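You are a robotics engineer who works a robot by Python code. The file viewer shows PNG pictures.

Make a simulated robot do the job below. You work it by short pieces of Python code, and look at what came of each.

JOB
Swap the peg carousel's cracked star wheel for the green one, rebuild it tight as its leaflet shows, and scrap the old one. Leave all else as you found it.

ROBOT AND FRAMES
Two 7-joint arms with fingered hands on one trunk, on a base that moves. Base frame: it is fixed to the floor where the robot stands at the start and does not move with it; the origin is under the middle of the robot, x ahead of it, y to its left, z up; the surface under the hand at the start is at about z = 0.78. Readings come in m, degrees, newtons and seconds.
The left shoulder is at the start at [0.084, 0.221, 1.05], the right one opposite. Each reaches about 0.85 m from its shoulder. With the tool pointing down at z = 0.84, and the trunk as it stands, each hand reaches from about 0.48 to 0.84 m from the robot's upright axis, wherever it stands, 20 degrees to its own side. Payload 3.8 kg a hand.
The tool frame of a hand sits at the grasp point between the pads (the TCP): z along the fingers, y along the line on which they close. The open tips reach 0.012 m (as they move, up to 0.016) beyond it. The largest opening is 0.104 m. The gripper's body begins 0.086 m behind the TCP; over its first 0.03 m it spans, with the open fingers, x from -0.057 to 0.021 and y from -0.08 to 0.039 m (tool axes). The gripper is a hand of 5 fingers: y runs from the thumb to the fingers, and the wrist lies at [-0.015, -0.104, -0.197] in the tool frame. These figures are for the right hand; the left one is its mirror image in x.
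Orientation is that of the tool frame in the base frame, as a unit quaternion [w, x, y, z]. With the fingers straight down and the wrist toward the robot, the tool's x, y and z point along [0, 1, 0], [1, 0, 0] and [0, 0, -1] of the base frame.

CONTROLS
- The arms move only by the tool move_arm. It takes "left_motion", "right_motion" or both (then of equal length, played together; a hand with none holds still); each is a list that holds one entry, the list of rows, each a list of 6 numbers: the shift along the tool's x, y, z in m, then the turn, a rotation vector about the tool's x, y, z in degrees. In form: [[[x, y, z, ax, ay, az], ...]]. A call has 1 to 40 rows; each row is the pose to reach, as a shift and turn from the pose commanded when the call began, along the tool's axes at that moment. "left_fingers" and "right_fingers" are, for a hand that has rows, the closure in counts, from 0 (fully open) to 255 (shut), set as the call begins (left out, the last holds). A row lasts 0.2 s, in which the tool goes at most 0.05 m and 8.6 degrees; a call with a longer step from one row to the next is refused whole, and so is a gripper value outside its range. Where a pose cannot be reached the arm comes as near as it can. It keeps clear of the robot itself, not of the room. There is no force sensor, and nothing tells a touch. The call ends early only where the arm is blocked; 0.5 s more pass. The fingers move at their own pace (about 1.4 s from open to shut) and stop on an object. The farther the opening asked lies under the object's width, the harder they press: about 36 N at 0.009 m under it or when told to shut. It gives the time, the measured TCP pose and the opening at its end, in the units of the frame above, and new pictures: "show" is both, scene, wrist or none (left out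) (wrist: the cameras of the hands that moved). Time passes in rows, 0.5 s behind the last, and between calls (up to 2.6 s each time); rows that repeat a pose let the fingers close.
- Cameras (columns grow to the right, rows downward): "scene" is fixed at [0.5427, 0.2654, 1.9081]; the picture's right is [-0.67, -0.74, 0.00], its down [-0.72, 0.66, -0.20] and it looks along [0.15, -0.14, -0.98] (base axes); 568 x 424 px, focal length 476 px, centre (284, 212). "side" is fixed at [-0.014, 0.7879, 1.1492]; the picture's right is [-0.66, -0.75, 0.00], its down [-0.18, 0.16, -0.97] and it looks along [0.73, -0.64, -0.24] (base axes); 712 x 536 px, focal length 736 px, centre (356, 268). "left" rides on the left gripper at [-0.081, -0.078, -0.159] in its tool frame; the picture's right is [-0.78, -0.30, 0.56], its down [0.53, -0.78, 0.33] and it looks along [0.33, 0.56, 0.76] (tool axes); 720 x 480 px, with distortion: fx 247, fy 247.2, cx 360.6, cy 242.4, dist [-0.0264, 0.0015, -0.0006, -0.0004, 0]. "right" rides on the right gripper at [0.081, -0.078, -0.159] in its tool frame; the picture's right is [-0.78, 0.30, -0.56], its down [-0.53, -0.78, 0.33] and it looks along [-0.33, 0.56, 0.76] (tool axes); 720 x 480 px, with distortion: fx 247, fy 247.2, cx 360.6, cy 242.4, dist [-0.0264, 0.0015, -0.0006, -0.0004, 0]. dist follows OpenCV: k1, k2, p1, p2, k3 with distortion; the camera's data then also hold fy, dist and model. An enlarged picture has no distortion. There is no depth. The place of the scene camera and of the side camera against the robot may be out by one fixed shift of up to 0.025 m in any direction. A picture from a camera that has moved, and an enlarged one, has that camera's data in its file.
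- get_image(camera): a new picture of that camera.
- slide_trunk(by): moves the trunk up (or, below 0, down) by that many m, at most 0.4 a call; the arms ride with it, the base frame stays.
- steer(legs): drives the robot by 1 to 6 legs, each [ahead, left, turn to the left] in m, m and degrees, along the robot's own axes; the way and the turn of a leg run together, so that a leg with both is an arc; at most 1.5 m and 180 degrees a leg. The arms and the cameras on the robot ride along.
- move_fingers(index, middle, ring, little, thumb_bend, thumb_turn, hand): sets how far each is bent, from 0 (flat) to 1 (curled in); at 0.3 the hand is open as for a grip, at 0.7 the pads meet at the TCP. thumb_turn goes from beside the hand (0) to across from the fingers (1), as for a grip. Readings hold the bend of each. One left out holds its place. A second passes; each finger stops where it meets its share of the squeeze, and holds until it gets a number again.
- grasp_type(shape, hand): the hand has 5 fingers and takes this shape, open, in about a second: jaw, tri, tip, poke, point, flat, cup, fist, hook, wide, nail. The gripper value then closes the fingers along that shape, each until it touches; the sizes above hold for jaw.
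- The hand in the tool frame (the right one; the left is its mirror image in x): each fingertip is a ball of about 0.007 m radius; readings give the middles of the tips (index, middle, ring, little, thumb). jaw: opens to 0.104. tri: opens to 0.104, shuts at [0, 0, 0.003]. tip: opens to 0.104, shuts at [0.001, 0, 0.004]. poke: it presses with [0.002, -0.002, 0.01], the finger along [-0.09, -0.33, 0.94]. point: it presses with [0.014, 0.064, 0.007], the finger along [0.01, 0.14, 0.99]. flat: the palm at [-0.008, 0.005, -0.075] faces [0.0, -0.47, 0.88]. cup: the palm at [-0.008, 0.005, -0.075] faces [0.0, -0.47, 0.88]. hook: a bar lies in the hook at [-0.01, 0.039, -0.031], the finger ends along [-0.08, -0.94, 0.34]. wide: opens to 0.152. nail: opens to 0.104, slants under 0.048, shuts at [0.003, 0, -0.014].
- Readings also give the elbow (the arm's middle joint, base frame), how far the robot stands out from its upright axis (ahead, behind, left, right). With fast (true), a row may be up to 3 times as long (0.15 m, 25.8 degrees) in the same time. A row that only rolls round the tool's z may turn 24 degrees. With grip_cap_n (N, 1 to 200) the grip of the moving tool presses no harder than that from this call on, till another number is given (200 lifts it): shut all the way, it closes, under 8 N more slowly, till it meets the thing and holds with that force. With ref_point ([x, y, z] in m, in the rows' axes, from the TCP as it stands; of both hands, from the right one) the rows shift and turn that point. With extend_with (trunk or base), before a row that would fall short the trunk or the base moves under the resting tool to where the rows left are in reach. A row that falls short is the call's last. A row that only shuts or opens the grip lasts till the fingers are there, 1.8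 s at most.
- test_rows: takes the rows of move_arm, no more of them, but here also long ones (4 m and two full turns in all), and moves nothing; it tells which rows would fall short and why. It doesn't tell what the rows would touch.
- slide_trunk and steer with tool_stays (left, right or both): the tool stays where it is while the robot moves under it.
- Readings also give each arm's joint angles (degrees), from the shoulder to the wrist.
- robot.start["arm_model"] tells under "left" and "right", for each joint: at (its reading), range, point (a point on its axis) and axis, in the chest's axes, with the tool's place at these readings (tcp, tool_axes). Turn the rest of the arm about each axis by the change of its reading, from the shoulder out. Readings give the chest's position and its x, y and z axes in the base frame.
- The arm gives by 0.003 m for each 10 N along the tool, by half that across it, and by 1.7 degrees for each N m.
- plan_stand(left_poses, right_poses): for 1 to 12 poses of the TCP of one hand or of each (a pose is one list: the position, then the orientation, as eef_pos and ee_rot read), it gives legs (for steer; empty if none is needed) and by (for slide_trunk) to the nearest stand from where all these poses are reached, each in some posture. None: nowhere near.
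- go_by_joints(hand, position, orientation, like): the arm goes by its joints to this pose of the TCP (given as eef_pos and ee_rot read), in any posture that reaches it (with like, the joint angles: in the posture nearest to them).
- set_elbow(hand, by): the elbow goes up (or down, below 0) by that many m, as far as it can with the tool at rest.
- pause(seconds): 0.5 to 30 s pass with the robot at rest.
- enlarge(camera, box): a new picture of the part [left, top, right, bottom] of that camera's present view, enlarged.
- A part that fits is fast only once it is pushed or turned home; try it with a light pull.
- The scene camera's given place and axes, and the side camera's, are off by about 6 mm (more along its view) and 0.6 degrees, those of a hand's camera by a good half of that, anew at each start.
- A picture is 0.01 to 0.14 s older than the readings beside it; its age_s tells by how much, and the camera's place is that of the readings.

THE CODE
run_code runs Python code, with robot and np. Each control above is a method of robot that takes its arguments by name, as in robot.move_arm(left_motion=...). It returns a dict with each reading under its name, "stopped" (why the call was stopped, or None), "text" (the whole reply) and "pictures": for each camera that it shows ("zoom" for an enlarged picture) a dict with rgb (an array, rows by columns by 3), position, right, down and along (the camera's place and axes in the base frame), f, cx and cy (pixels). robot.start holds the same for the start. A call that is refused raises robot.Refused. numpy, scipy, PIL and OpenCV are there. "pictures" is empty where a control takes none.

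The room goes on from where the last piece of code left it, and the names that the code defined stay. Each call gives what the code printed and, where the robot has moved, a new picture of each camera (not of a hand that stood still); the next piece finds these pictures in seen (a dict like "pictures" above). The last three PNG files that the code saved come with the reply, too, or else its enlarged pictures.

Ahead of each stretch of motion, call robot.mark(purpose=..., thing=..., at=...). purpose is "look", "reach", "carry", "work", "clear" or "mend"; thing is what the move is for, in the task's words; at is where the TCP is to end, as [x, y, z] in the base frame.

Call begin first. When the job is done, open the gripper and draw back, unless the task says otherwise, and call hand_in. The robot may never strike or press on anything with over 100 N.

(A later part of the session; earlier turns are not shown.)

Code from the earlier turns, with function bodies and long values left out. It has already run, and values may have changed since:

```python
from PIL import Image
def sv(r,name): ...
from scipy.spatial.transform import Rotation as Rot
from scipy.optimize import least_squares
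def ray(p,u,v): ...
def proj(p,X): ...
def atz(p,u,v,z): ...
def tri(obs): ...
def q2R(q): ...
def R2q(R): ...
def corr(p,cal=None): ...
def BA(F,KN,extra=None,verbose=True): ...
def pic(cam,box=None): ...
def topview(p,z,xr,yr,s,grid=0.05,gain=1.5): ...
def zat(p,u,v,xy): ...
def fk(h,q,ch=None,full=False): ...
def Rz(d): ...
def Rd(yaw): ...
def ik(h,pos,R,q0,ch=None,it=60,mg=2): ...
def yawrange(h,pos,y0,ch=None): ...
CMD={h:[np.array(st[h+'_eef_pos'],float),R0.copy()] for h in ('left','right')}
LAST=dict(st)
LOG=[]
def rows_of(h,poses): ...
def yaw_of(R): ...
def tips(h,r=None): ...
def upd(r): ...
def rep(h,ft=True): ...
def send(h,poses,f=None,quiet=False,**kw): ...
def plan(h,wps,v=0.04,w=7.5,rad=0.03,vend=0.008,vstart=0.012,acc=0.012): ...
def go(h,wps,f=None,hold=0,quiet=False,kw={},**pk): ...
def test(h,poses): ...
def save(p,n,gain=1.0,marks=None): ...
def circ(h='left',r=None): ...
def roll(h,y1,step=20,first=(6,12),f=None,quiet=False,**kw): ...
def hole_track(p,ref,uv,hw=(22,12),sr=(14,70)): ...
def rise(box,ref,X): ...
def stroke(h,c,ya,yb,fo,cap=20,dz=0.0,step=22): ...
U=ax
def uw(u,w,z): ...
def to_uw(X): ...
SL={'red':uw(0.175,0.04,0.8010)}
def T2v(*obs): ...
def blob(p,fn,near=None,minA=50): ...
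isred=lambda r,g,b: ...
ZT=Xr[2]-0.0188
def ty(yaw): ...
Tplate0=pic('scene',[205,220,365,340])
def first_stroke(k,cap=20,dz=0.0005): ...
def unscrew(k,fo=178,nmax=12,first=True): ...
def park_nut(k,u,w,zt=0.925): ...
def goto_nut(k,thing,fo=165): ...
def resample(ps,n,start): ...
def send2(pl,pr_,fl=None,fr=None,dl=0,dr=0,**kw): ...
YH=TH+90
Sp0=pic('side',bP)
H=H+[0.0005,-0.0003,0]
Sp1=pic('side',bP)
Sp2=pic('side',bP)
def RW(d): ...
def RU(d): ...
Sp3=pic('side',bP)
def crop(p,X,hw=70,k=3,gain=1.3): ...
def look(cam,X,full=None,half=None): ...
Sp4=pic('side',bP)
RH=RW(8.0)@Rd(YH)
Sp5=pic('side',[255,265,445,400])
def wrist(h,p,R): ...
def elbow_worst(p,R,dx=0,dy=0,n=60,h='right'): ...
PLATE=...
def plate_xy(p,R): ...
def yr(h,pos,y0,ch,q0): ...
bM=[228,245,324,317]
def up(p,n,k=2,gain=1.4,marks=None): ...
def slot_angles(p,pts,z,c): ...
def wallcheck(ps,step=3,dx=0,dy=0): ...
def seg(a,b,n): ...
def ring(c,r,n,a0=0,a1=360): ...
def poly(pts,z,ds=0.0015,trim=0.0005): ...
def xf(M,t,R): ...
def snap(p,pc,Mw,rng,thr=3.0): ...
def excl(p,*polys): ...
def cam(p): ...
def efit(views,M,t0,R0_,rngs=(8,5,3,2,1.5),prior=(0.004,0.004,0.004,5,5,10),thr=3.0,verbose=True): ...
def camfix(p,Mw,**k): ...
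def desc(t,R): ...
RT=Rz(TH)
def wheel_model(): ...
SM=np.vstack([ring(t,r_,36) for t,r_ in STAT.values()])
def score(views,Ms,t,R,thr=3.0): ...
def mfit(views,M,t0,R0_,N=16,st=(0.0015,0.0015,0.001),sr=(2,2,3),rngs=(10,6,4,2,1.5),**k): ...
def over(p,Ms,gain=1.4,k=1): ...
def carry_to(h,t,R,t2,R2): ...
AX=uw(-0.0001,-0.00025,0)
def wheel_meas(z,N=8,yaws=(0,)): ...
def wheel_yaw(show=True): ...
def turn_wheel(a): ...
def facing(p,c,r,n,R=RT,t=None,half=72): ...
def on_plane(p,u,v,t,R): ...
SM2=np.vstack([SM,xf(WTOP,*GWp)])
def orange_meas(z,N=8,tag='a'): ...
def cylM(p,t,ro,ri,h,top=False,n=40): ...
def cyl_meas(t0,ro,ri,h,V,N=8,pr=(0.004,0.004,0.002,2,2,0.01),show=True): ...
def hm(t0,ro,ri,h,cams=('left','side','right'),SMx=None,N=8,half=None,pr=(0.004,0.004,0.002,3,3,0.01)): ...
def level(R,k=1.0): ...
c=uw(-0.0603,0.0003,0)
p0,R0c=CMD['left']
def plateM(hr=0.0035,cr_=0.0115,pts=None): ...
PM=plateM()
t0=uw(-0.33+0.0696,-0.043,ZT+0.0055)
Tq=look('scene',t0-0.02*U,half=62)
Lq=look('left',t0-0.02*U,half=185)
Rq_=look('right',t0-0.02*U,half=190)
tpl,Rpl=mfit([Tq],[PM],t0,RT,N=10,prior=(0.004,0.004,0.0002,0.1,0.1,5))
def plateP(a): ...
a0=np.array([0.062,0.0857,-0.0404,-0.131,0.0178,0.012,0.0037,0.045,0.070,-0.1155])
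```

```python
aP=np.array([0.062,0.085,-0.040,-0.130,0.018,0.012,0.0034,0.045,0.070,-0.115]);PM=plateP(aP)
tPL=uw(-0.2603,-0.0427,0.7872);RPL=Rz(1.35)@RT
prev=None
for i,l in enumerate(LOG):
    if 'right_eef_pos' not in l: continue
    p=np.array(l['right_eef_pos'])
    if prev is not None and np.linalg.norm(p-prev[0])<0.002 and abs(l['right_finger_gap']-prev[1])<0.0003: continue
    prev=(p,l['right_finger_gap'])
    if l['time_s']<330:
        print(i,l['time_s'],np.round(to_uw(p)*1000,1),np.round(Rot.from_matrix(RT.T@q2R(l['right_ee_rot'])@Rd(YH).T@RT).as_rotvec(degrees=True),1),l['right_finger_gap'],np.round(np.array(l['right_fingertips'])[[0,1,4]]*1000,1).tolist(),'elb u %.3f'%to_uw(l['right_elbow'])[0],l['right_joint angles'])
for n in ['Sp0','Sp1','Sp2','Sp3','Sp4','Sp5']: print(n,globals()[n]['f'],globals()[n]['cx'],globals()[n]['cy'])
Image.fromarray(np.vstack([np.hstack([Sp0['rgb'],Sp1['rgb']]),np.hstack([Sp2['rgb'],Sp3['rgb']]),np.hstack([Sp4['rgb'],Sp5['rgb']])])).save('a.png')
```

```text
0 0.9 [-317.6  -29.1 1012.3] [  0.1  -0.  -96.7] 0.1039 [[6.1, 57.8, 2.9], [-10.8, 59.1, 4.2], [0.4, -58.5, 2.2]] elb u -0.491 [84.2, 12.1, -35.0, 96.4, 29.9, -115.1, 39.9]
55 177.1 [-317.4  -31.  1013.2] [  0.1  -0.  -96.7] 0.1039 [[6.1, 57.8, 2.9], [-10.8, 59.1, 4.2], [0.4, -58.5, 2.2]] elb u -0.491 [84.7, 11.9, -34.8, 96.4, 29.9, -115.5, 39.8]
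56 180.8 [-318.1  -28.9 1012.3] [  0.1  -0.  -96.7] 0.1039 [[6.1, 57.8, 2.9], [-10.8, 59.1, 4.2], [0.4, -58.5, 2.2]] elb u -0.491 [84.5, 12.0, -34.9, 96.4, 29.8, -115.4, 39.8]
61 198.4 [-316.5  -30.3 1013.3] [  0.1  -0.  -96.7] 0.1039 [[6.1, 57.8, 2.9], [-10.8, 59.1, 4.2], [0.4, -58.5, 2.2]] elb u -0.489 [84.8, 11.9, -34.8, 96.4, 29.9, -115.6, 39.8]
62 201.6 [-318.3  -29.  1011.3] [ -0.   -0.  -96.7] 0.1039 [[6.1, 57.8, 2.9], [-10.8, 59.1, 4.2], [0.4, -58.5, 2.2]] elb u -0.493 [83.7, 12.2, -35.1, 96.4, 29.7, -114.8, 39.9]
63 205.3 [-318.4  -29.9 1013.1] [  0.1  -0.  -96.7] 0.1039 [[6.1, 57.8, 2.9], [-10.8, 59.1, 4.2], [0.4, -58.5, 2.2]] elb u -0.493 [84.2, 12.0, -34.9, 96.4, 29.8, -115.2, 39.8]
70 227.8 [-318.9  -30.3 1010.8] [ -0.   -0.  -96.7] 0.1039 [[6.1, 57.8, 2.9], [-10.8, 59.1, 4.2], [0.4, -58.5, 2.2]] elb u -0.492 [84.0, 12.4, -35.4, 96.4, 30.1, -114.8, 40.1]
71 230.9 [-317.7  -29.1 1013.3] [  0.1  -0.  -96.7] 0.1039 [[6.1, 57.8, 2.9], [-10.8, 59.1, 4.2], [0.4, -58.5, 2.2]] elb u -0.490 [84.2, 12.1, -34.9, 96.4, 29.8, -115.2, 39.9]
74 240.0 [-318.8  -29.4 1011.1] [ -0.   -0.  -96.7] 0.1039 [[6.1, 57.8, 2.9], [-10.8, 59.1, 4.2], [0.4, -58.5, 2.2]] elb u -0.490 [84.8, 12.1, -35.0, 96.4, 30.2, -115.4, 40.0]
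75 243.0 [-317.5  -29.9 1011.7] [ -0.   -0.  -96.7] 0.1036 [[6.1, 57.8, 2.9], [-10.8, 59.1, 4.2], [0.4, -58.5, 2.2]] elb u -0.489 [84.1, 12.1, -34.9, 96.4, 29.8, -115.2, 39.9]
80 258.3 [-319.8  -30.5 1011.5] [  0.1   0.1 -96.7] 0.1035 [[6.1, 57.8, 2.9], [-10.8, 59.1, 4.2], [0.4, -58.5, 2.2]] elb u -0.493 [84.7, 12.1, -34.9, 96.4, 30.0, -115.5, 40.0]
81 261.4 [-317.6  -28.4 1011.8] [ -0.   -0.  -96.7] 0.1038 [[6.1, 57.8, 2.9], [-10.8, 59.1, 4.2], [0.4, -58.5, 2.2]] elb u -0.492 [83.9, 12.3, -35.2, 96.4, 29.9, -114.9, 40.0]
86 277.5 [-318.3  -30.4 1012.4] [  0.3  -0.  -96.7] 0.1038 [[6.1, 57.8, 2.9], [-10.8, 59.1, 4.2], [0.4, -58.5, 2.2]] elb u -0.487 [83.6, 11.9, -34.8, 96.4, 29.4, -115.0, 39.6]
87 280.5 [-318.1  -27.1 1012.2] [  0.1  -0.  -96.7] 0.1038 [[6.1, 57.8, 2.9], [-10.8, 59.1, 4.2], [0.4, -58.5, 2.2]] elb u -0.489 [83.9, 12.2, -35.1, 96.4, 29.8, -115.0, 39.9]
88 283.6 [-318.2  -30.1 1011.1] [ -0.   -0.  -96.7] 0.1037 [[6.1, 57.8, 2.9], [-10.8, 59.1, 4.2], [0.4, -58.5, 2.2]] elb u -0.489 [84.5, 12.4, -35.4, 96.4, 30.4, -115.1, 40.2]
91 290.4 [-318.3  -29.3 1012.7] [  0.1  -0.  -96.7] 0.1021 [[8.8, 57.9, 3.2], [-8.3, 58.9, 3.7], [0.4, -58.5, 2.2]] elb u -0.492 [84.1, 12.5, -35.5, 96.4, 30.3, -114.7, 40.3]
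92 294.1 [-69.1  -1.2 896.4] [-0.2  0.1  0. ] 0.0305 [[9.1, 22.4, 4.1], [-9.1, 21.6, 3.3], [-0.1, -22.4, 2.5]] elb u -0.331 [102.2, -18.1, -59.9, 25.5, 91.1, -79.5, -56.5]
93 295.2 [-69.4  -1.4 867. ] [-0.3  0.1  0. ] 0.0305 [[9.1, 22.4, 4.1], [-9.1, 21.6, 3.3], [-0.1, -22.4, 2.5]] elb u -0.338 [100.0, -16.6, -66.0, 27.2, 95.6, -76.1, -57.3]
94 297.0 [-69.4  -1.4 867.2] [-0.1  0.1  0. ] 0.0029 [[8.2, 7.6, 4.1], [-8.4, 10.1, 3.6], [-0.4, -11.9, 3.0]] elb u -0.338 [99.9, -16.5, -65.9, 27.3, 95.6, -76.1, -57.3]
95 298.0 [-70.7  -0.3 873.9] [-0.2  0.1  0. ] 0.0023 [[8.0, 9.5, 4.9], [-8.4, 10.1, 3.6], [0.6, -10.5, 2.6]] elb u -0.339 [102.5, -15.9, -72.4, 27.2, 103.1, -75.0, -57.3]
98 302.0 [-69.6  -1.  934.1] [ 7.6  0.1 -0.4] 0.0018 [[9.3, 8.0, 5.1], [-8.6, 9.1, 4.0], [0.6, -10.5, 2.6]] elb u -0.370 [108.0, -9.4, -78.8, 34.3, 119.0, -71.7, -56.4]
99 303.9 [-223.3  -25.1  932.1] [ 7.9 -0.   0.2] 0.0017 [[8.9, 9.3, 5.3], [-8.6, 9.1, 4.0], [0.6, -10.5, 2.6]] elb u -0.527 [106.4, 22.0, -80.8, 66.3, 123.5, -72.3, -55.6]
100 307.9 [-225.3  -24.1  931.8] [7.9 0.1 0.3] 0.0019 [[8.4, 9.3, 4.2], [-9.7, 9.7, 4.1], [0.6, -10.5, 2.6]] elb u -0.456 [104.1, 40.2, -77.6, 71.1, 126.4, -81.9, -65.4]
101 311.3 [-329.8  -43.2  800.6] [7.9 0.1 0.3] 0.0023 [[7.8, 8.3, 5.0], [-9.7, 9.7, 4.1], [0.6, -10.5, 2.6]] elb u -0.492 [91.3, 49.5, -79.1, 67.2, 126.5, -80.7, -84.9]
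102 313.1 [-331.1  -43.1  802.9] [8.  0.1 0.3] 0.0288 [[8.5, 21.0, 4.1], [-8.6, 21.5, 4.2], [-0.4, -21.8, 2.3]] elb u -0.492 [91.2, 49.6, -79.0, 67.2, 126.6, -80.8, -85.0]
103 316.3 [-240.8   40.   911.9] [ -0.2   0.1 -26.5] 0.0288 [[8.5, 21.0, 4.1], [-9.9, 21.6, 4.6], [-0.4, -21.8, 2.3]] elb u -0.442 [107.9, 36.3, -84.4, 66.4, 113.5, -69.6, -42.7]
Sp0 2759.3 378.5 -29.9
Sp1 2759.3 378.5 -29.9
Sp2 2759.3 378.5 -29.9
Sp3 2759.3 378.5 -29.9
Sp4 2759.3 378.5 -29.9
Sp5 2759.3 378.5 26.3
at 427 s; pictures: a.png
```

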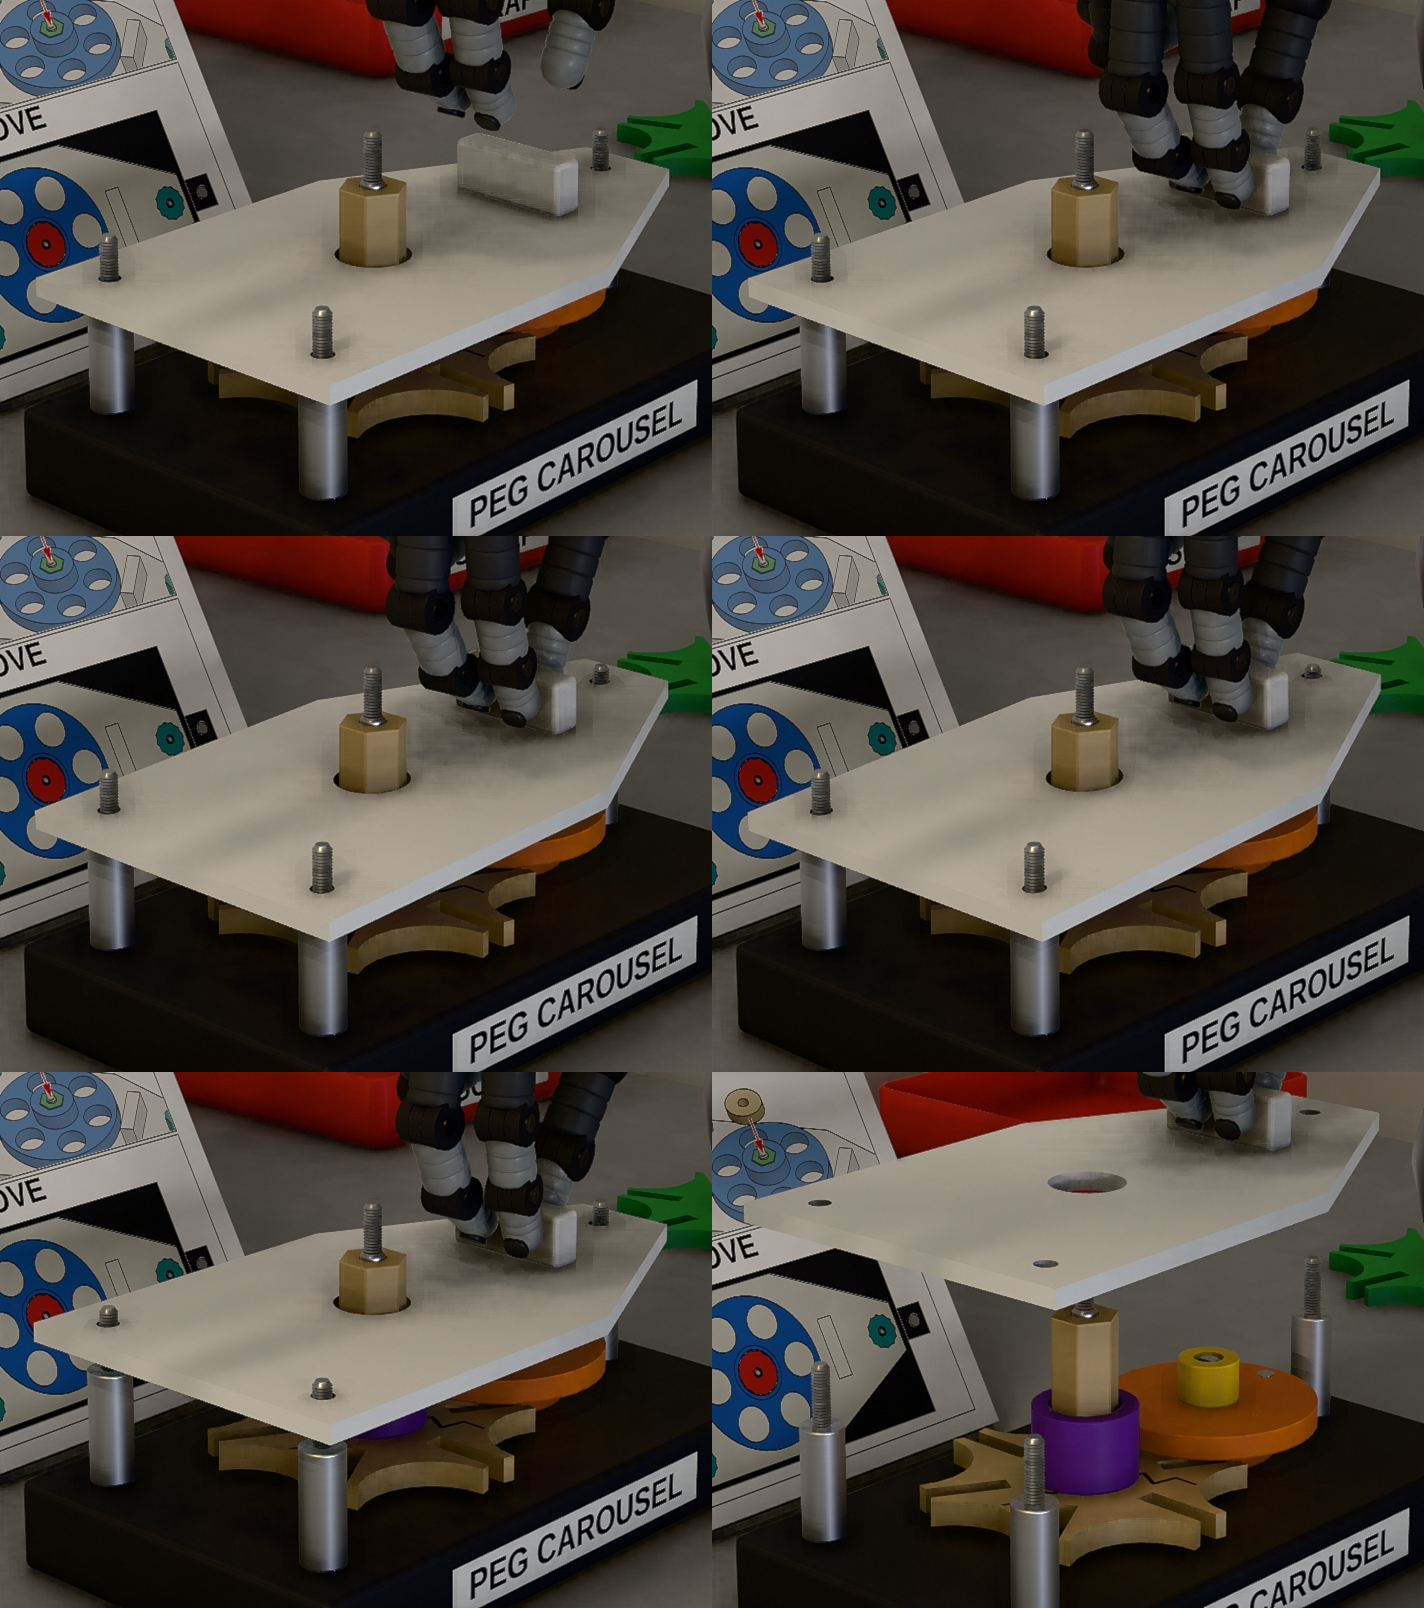

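```python
HP=tPL+RPL@np.array([0,-0.070,0.0137]);YP_=YH+1.35
print(HP,to_uw(HP))
pr_=plan('right',[(HP+[0,0,0.075],YP_-4),(HP+[0,0,0.028],YP_)])
print(len(pr_),wallcheck(pr_,step=2))
for p,Rr in pr_[::2]: print(np.round(to_uw(p),3),elbow_worst(p,Rr))
for z in (0.80,0.83,0.87,0.93): print(z,elbow_worst([*HP[:2],z],RW(8)@Rd(YP_)),elbow_worst([*HP[:2],z],Rd(YP_)))
test('right',pr_)
```

```text
[ 0.5838 -0.0784  0.8009] [-0.3303 -0.0411  0.8009]
7 (np.float64(-0.493), 0)
[-0.251  0.021  0.919] [-0.457 -0.312 -0.352]
[-0.292 -0.011  0.897] [-0.479 -0.376 -0.397]
[-0.33  -0.041  0.861] [-0.493 -0.416 -0.435]
[-0.33  -0.041  0.829] [-0.489 -0.411 -0.434]
0.8 [-0.489 -0.394 -0.461] [-0.488 -0.394 -0.434]
0.83 [-0.491 -0.406 -0.461] [-0.489 -0.411 -0.434]
0.87 [-0.492 -0.42  -0.461] [-0.489 -0.422 -0.434]
0.93 [-0.49  -0.435 -0.461] [-0.485 -0.437 -0.434]
every row is in reach
right fingertips at the last pose, as now bent (base frame): [[0.57, -0.057, 0.824], [0.587, -0.055, 0.824], [0.607, -0.083, 0.883], [0.619, -0.082, 0.89], [0.586, -0.103, 0.825]]
at 427 s; pictures: scene, side
```

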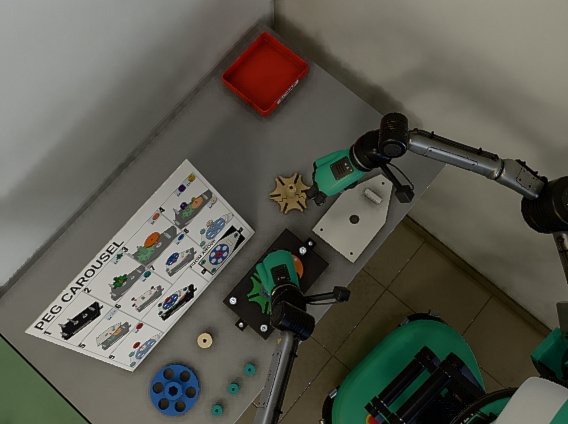

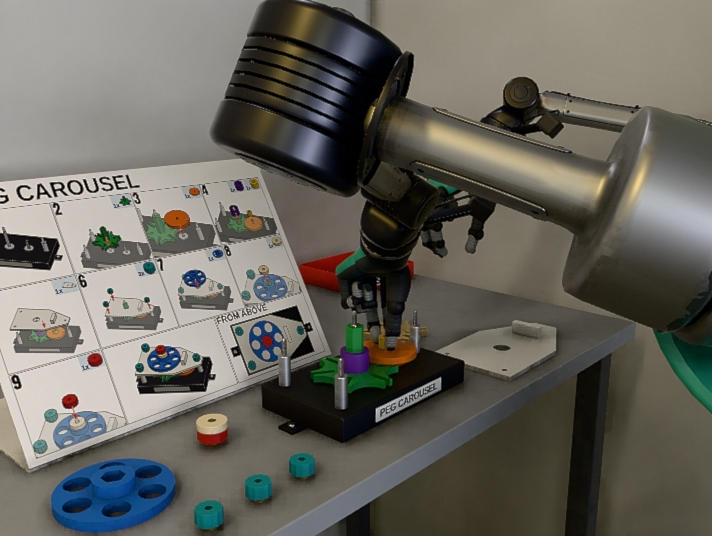

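```python
p0,R0c=CMD['left']
LW=uw(0.16,-0.075,0.945)
robot.mark(purpose='reach',thing='top plate',at=HP.tolist())
pl=[(p0,R0c)]+plan('left',[(p0+[0,0,0.04],-25,0.025),(p0*[1,1,0]+[0,0,0.945],-24),(LW,-10)],rad=0.025)
pr_=plan('right',[(HP+[0,0,0.075],YP_-4),(HP+[0,0,0.028],YP_)],v=0.02)
print(len(pl),len(pr_))
r=send2(pl,pr_,fl=175,fr=180)
T=pic('scene',bM);up(T,'a',2)
Rq_=look('right',HP+0.03*U,half=170)
t1,R1_=mfit([Rq_],[PM],tPL,RPL,N=6,prior=(0.004,0.004,0.001,1,1,5));print(desc(t1,R1_),t1+R1_@np.array([0,-0.07,0.0137]),to_uw(LAST['right_elbow']))
Image.fromarray(over(Rq_,[xf(PM,t1,R1_)],1.2)).save('b.png')
```

```text
12 9
left t 429.8 stop None pos [0.4938 0.4041 0.9452] yaw -10.1 err mm [ 1.1 -0.5  0.2] rot err [ 0.  -0.4 -0.1] gap 0.0293
   tips [[-9.8, 23.2, 5.7], [9.2, 23.0, 3.2], [24.8, -6.8, -55.5], [36.1, -8.8, -62.2], [0.4, -24.1, 3.1]] bend [0.57, 0.57, 0.95, 0.96, 0.59, 1.0] q [-27.0, 100.7, 56.8, 127.5, 82.0, -66.7, 40.0]
right t 429.8 stop None pos [ 0.5833 -0.0802  0.8281] yaw 97.7 err mm [-0.5 -1.8 -0.8] rot err [ 0.1  0.  -0.4] gap 0.029
   tips [[8.3, 21.9, 4.1], [-7.7, 22.4, 4.3], [-24.1, -7.2, -55.2], [-35.7, -7.5, -62.5], [0.2, -23.1, 3.6]] bend [0.58, 0.58, 0.95, 0.96, 0.59, 1.0] q [96.3, 49.0, -80.6, 71.0, 119.9, -82.5, -78.4]
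  scores [163, 163, 163, 163, 163, 98] of 262
uw mm [-262.15  -44.96] z 0.7885 tilt(u,w) 0.06 -0.43 yaw-TH 1.36 [ 0.5817 -0.0805  0.8023] [-0.4904 -0.3509  1.0218]
at 430 s; pictures: scene, right, left, side, a.png, b.png
```

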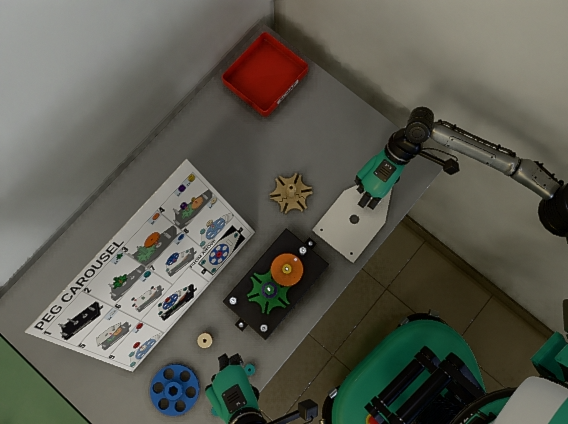

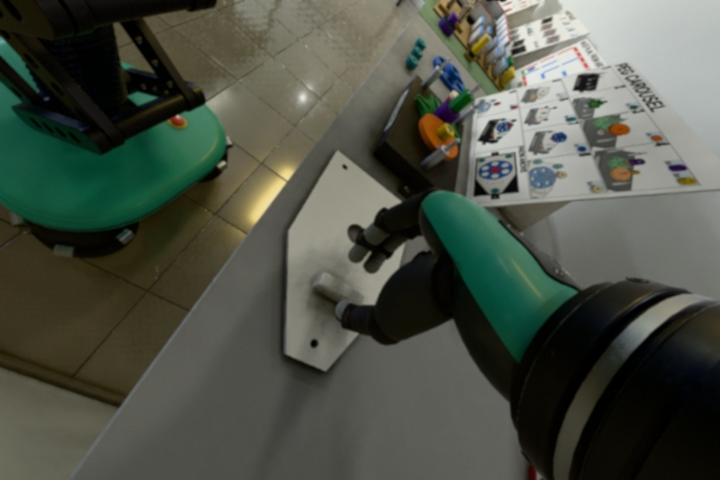

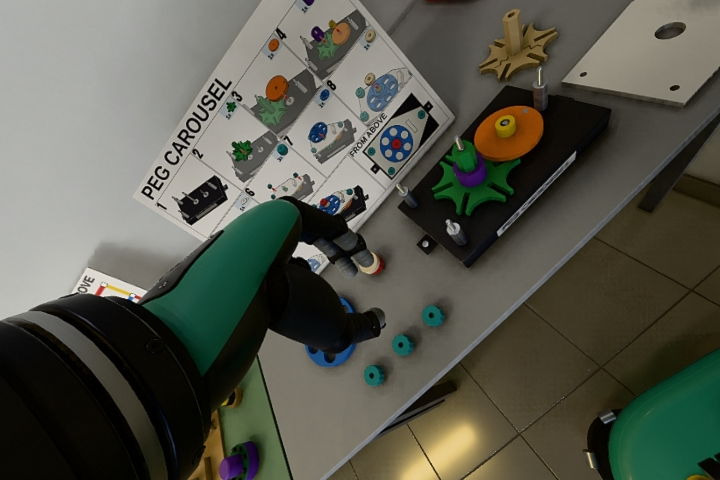

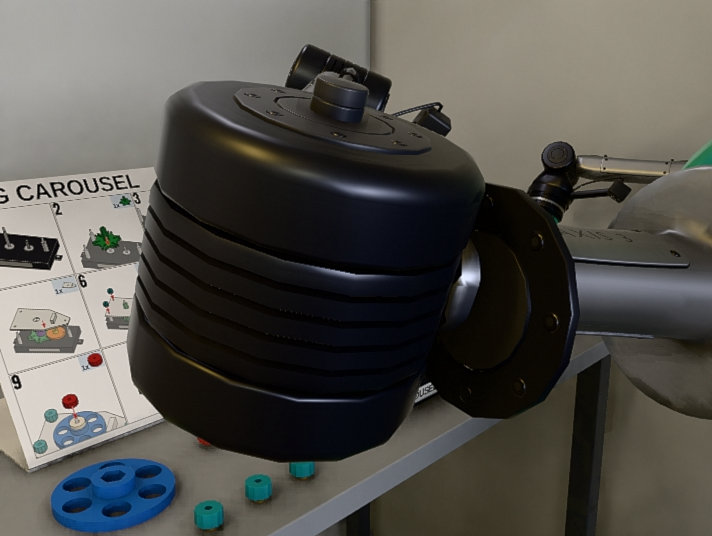

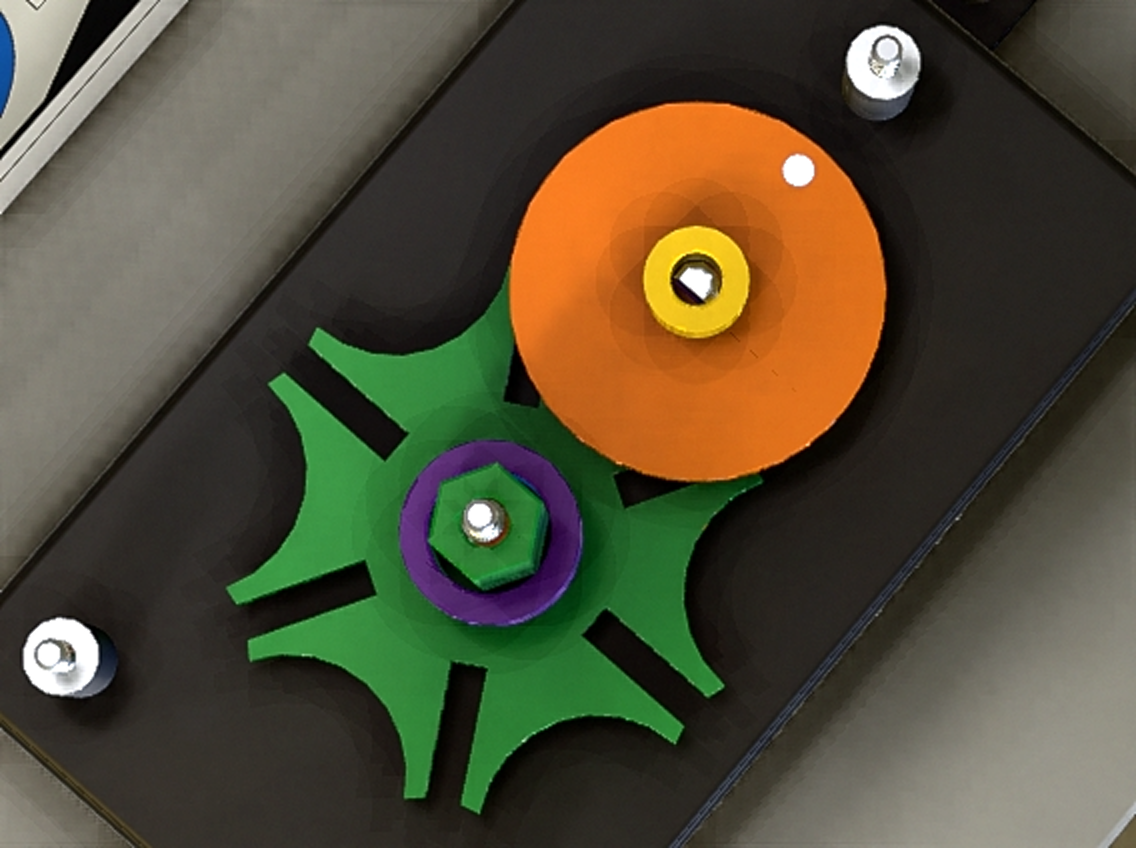

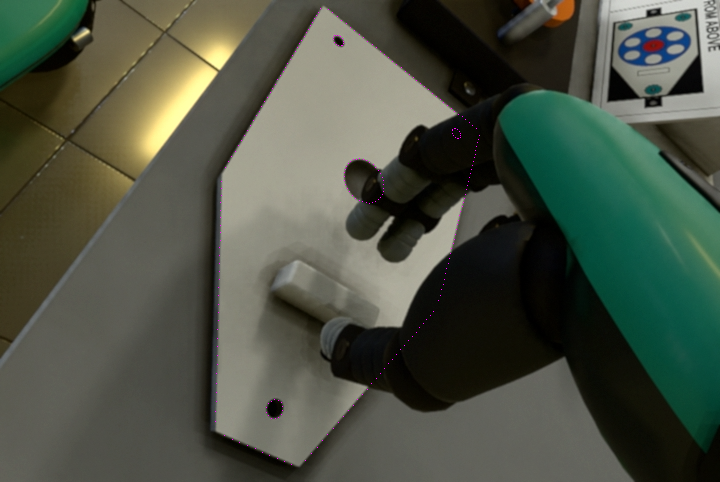

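```python
HG=HP+[-0.001,-0.0002,0.0]
r=go('right',[(HG+[0,0,0.012],YP_),(HG,YP_)],f=180,v=0.013,quiet=True)
r=send('right',[(HG,Rd(YP_))],255,grip_cap_n=200)
def plate_meas(t0,R0_,N=8,pr=(0.004,0.004,0.004,5,5,5),fix=None,side=False):
    c=t0-0.02*U
    Rg=look('right',c+0.0*U,half=175);Lg=look('left',c+0.02*U,half=140);Tg=look('scene',c,half=58)
    if fix is not None:
        for p in (Lg,Rg): print(p['cam'],camfix(p,fix,rngs=(5,3,2),verbose=False))
    V=[Lg,Rg,Tg]
    t,R=mfit(V,[PM]*3,t0,R0_,N=N,st=(.002,.002,.002),sr=(1.5,1.5,1),prior=pr);print('plate',desc(t,R))
    ex=[fix] if fix is not None else []
    Image.fromarray(np.vstack([over(Lg,[xf(PM,t,R)]+ex,1.2),over(Rg,[xf(PM,t,R)]+ex,1.2)])).save('a.png')
    Image.fromarray(over(Tg,[xf(PM,t,R)],1.2,k=2)).save('b.png')
    return t,R,V
```

```text
right t 432.2 stop None pos [ 0.5806 -0.0802  0.7994] yaw 98.3 err mm [-2.2 -1.6 -1.5] rot err [-0.   0.1  0.2] gap 0.0062
   tips [[6.0, 10.1, 4.5], [-8.2, 9.7, 4.4], [-25.0, -7.6, -58.3], [-37.3, -7.8, -63.9], [-0.3, -10.8, 2.4]] bend [0.68, 0.68, 0.97, 0.98, 0.68, 1.0] q [93.4, 48.8, -80.6, 70.5, 119.1, -80.7, -80.7]
at 432 s; pictures: scene, right, side
```

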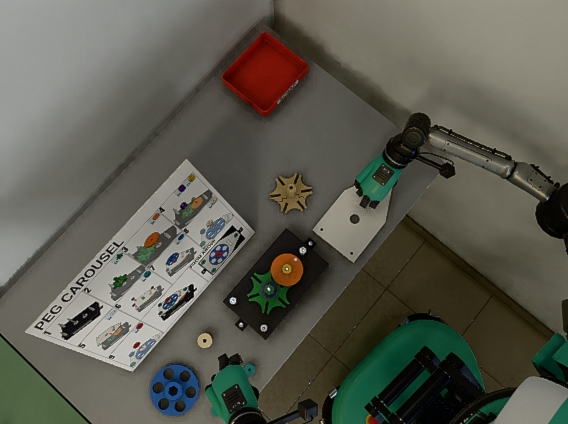

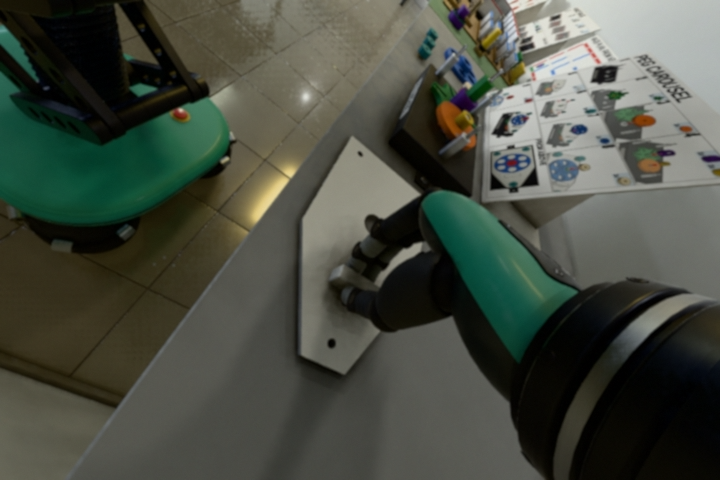

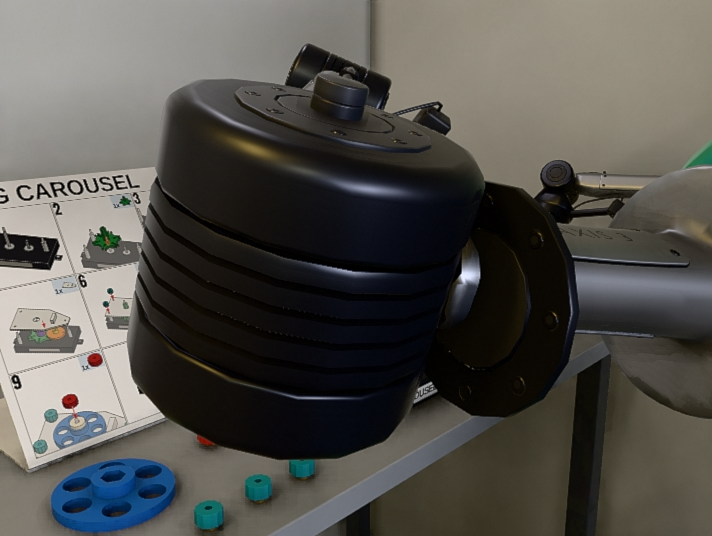

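```python
robot.mark(purpose='carry',thing='top plate',at=H.tolist())
wps=[(HG+[0,0,0.035],RW(7)@Rd(YP_),0.012),(HG+[0,0,0.095],RW(8)@Rd(YP_),0.025),(uw(-0.26,-0.03,0.94),RH,0.025)]
ps=plan('right',wps,vstart=0.004,acc=0.006,rad=0.04);print(len(ps),wallcheck(ps))
r=send('right',ps)
t,R,V=plate_meas(CMD['right'][0]+0.07*U-[0,0,0.0137],RT)
```

```text
11 (np.float64(-0.494), 0)
right t 435.0 stop None pos [ 0.5846 -0.0072  0.9407] yaw 96.9 err mm [-2.   0.1  0.7] rot err [-0.1  0.1  0.2] gap 0.0031
   tips [[9.9, 8.7, 4.1], [-8.2, 9.7, 4.4], [-25.3, -5.0, -65.1], [-36.7, -5.9, -70.1], [1.1, -9.6, 3.0]] bend [0.68, 0.68, 1.0, 1.0, 0.68, 1.0] q [104.5, 43.8, -76.4, 70.8, 127.1, -85.4, -67.3]
  scores [229, 227, 219, 199, 165, 159] of 786
plate uw mm [-188.13  -31.36] z 0.9307 tilt(u,w) -4.36 -0.69 yaw-TH 0.77
at 435 s; pictures: scene, right, side, a.png, b.png
```

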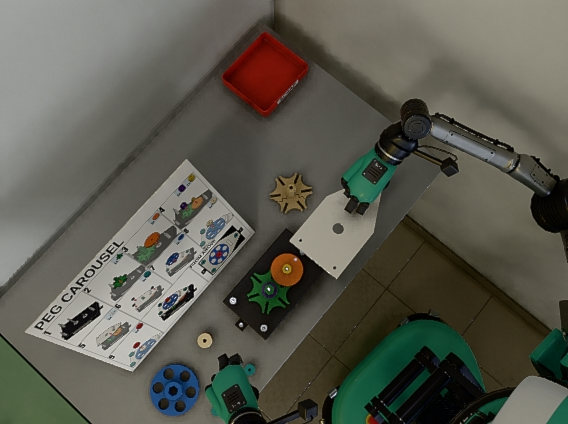

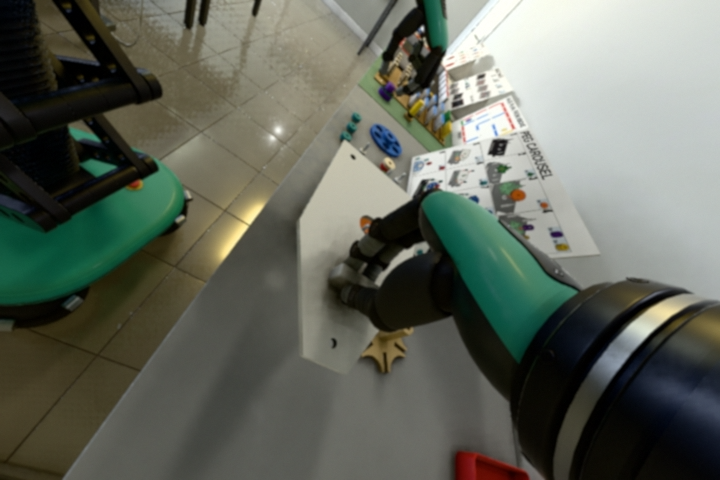

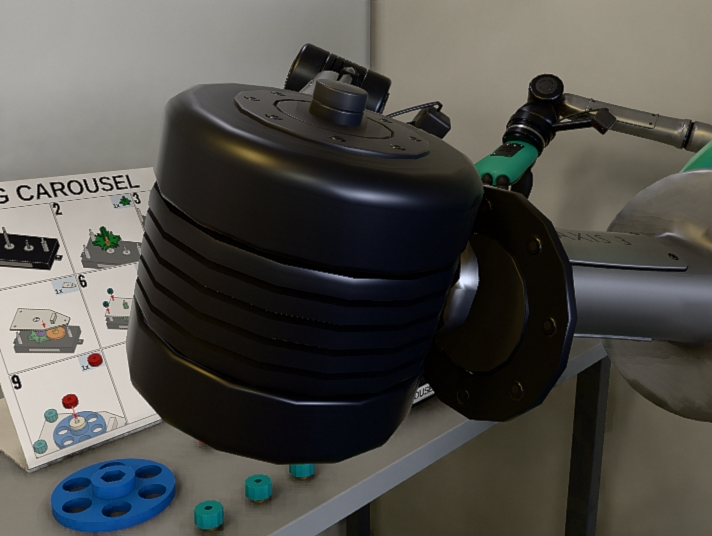

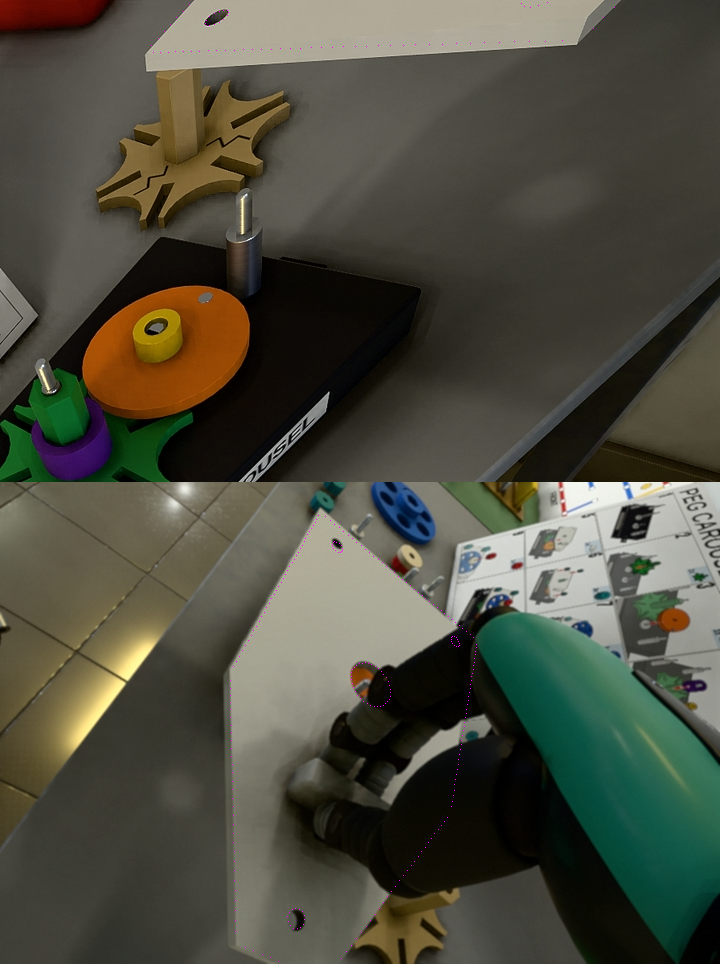

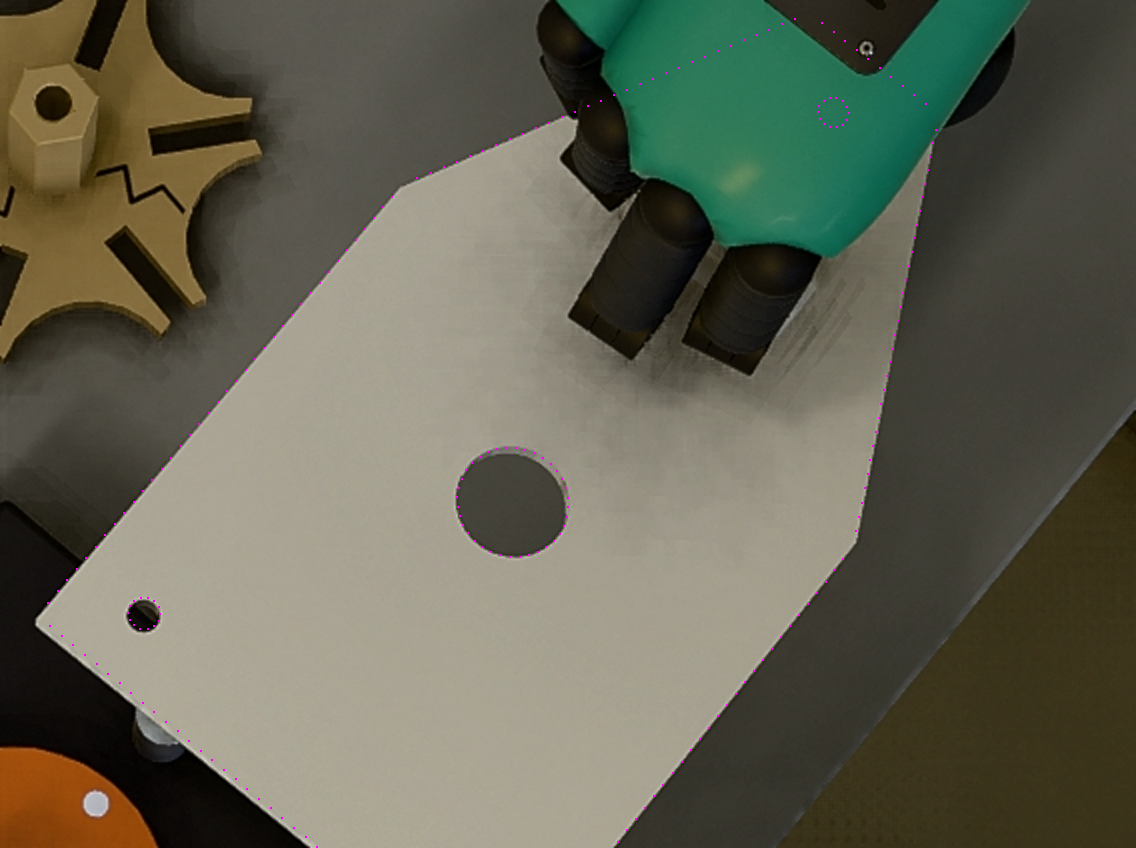

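```python
p1,R1_=carry_to('right',t,R,AX+[0,0,0.927],RW(0.3)@RT)
p2=p1+[0,0,-0.036]
wps=[(p1,R1_,0.03),(p2,R1_,0.012)]
ps=plan('right',wps,acc=0.008,vstart=0.008,rad=0.015,vend=0.005);print(len(ps),wallcheck(ps));test('right',ps)
r=send('right',ps)
# static model: studs + base top edges, for hand-camera correction
print(SM.shape,SM2.shape,np.unique(np.round(SM2[:,2],4)),np.unique(np.round(SM[:,2],4)))
t,R,V=plate_meas(AX+[0,0,0.891],RT)
```

```text
11 (np.float64(-0.47), 0)
every row is in reach
right fingertips at the last pose, as now bent (base frame): [[0.582, 0.191, 0.901], [0.6, 0.194, 0.901], [0.62, 0.176, 0.969], [0.632, 0.176, 0.975], [0.593, 0.173, 0.901]]
right t 437.6 stop None pos [0.5927 0.1835 0.9045] yaw 96.1 err mm [-1.8 -0.3 -0.8] rot err [ 0.  -0.1  0.2] gap 0.0031
   tips [[9.9, 8.7, 4.1], [-8.2, 9.7, 4.4], [-25.3, -5.0, -65.1], [-36.7, -5.9, -70.1], [1.1, -9.6, 3.0]] bend [0.68, 0.68, 1.0, 1.0, 0.68, 1.0] q [104.2, 19.1, -80.7, 63.9, 118.3, -72.8, -54.3]
(180, 6) (492, 6) [0.8151 0.8228 0.8481] [0.8151 0.8481]
  scores [377, 376, 375, 375, 375, 375] of 786
plate uw mm [-0.47 -1.33] z 0.8909 tilt(u,w) 0.30 0.06 yaw-TH 0.63
at 438 s; pictures: scene, right, side, a.png, b.png
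```

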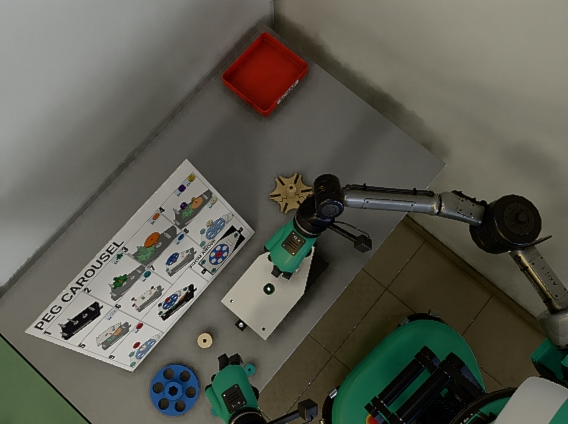

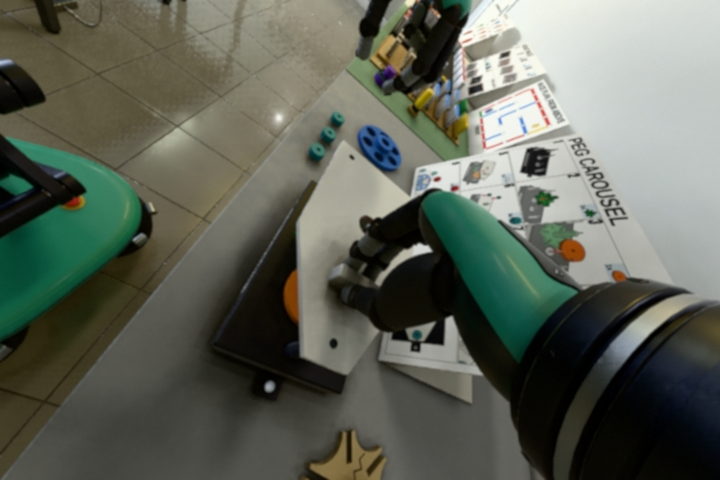

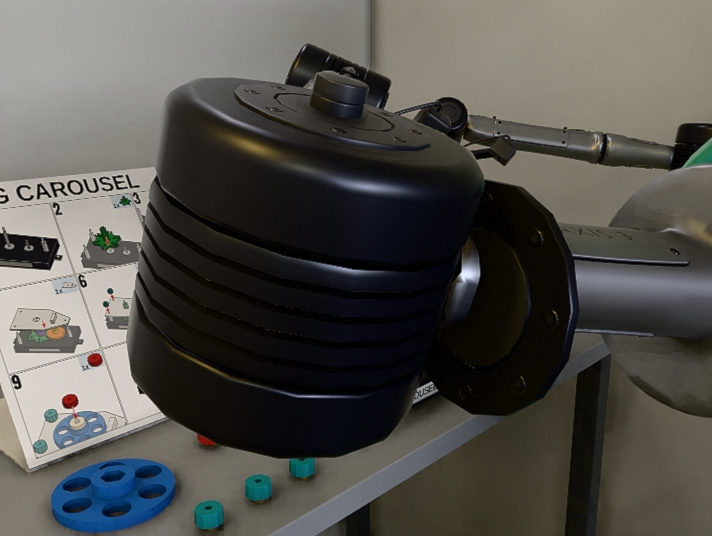

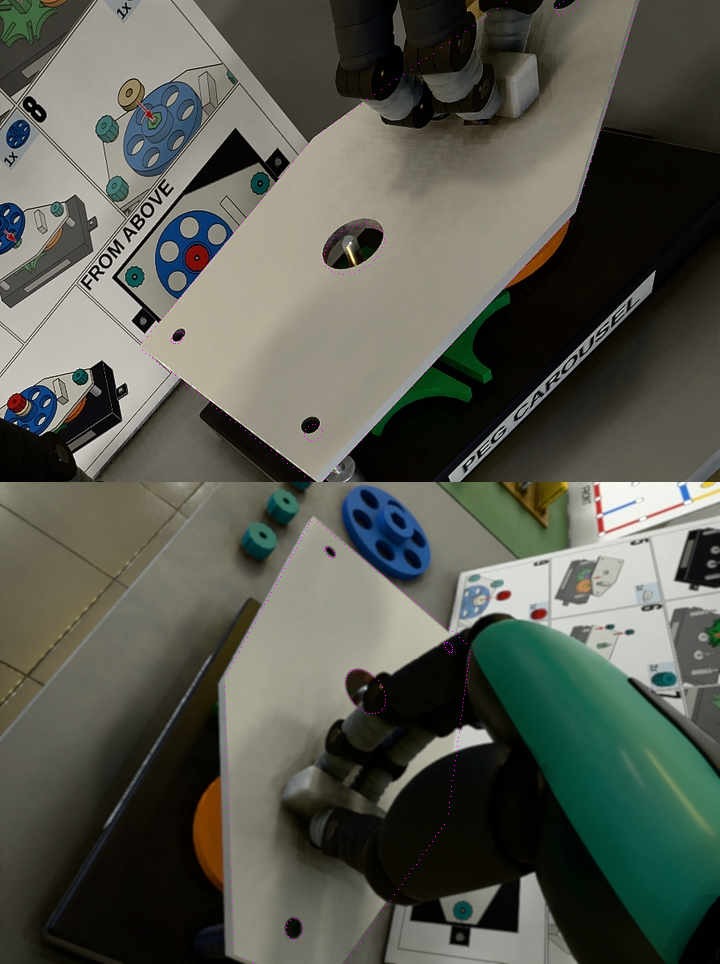

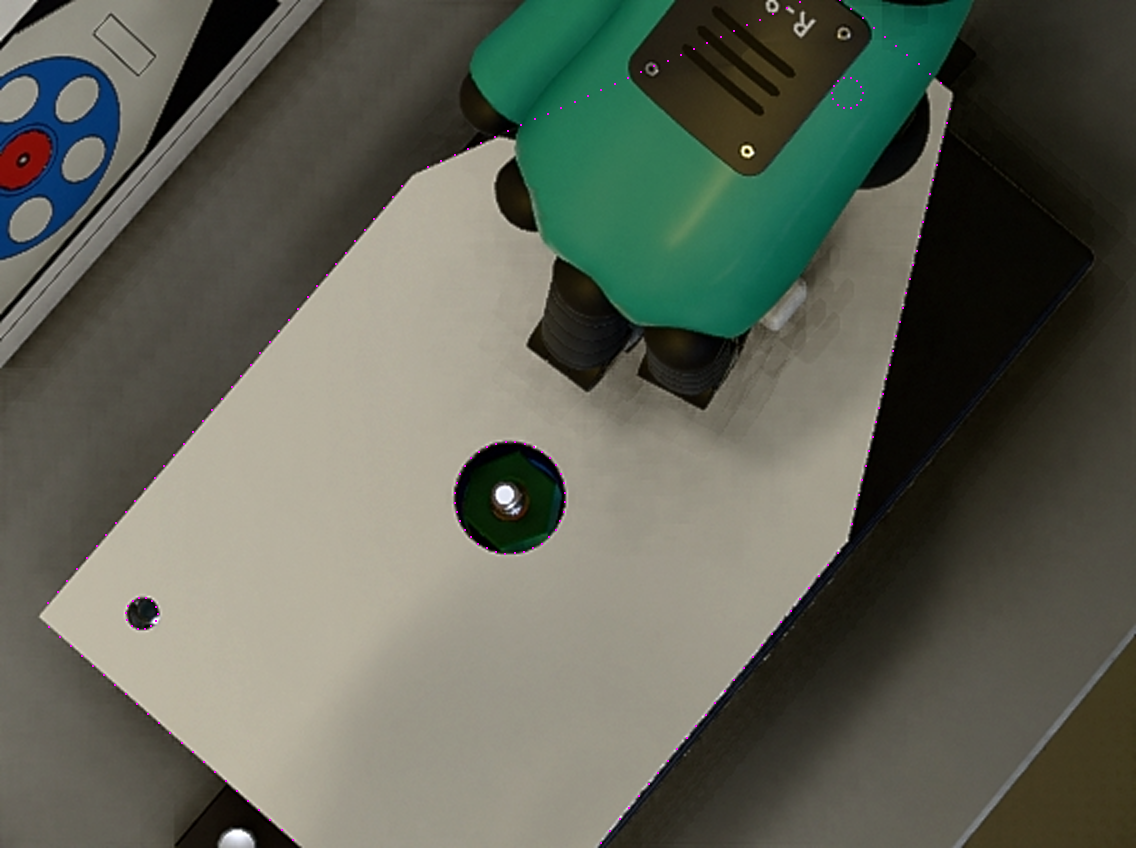

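```python
def fit3(p,M,t0,R0_,rngs=(6,3,2,1.5),scale=False):
    x=np.zeros(4);t0=np.array(t0,float)
    pose=lambda x:(t0+[x[0],x[1],x[3] if scale else 0],Rz(np.degrees(x[2]))@R0_)
    for rg in rngs:
        q,n,ok=snap(p,cam(p),xf(M,*pose(x)),rg,3.0)
        def res(x):
            t,R=pose(x);return np.append(((proj(cam(p),M[ok,:3]@R.T+t)-q[ok])*n[ok]).sum(1),x[3]*1e-3)
        s=least_squares(res,x,loss='cauchy',f_scale=max(0.5,rg/4),x_scale=[1e-3,1e-3,0.02,1e-3]);x=s.x
    return pose(x)
def plate_meas2(t0,R0_,show=True):
    c=t0-0.02*U
    Rg=look('right',c,half=175);Lg=look('left',c+0.02*U,half=150);Tg=look('scene',c+0.01*U,half=66)
    o=[]
    for p in (Lg,Rg):
        t,R=mfit([p],[PM],t0,R0_,N=8,st=(.002,.002,.002),sr=(.7,.7,.7));print(p['cam'],desc(t,R));o.append((t,R))
    tz=np.array(t0);tz[2]=(o[0][0][2]+o[1][0][2])/2
    Rm=Rot.from_matrix([o[0][1],o[0][1],o[1][1]]).mean().as_matrix()
    t,R=fit3(Tg,PM,tz,Rm);print('scene',desc(t,R))
    for k,h in dict(A=(0.045,0.07),B=(-0.045,0.07),C=(0,-0.115)).items():
        X=t+R@np.array([*h,-0.0055]);print(' ',k,'hole bottom - stud (u,w)',np.round((to_uw(X)[:2]-[h[1]-0.0001,h[0]])*1000,2),'z %.4f'%X[2])
    if show:
        Image.fromarray(np.vstack([over(Lg,[xf(PM,*o[0])],1.2),over(Rg,[xf(PM,*o[1])],1.2)])).save('a.png')
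        Image.fromarray(over(Tg,[xf(PM,t,R)],1.2,k=2)).save('b.png')
    return t,R
# the studs as the overhead camera saw them before the plate came
for k,h in dict(A=(0.045,0.07),B=(-0.045,0.07),C=(0,-0.115)).items():
    t1,_=fit3(T,ring([0,0,0],0.0075,40),uw(h[1],h[0],0.848),np.eye(3),rngs=(3,2,1.5));print(k,np.round(to_uw(t1)*1000,2))
print('orig plate',desc(*fit3(Tplate0,PM,AX+[0,0,0.8535],RT)))
t,R=plate_meas2(t,R)
```

```text
A [ 69.73  44.62 848.  ]
B [ 70. -45. 848.]
C [-114.87   -0.14  848.  ]
orig plate uw mm [-0.2  -0.26] z 0.8535 tilt(u,w) 0.00 0.00 yaw-TH 0.03
  scores [174, 173, 160, 160, 159, 158] of 262
left uw mm [-0.87 -1.96] z 0.8946 tilt(u,w) 0.31 3.13 yaw-TH 0.44
  scores [135, 135, 135, 135, 135, 134] of 262
right uw mm [-0.68 -2.79] z 0.8918 tilt(u,w) 1.02 2.16 yaw-TH 0.51
scene uw mm [-0.49 -1.29] z 0.8932 tilt(u,w) 0.56 2.80 yaw-TH 0.63
  A hole bottom - stud (u,w) [ 0.04 -2.42] z 0.8849
  B hole bottom - stud (u,w) [-0.95 -2.3 ] z 0.8893
  C hole bottom - stud (u,w) [-0.43 -0.24] z 0.8888
at 438 s; pictures: a.png, b.png
```

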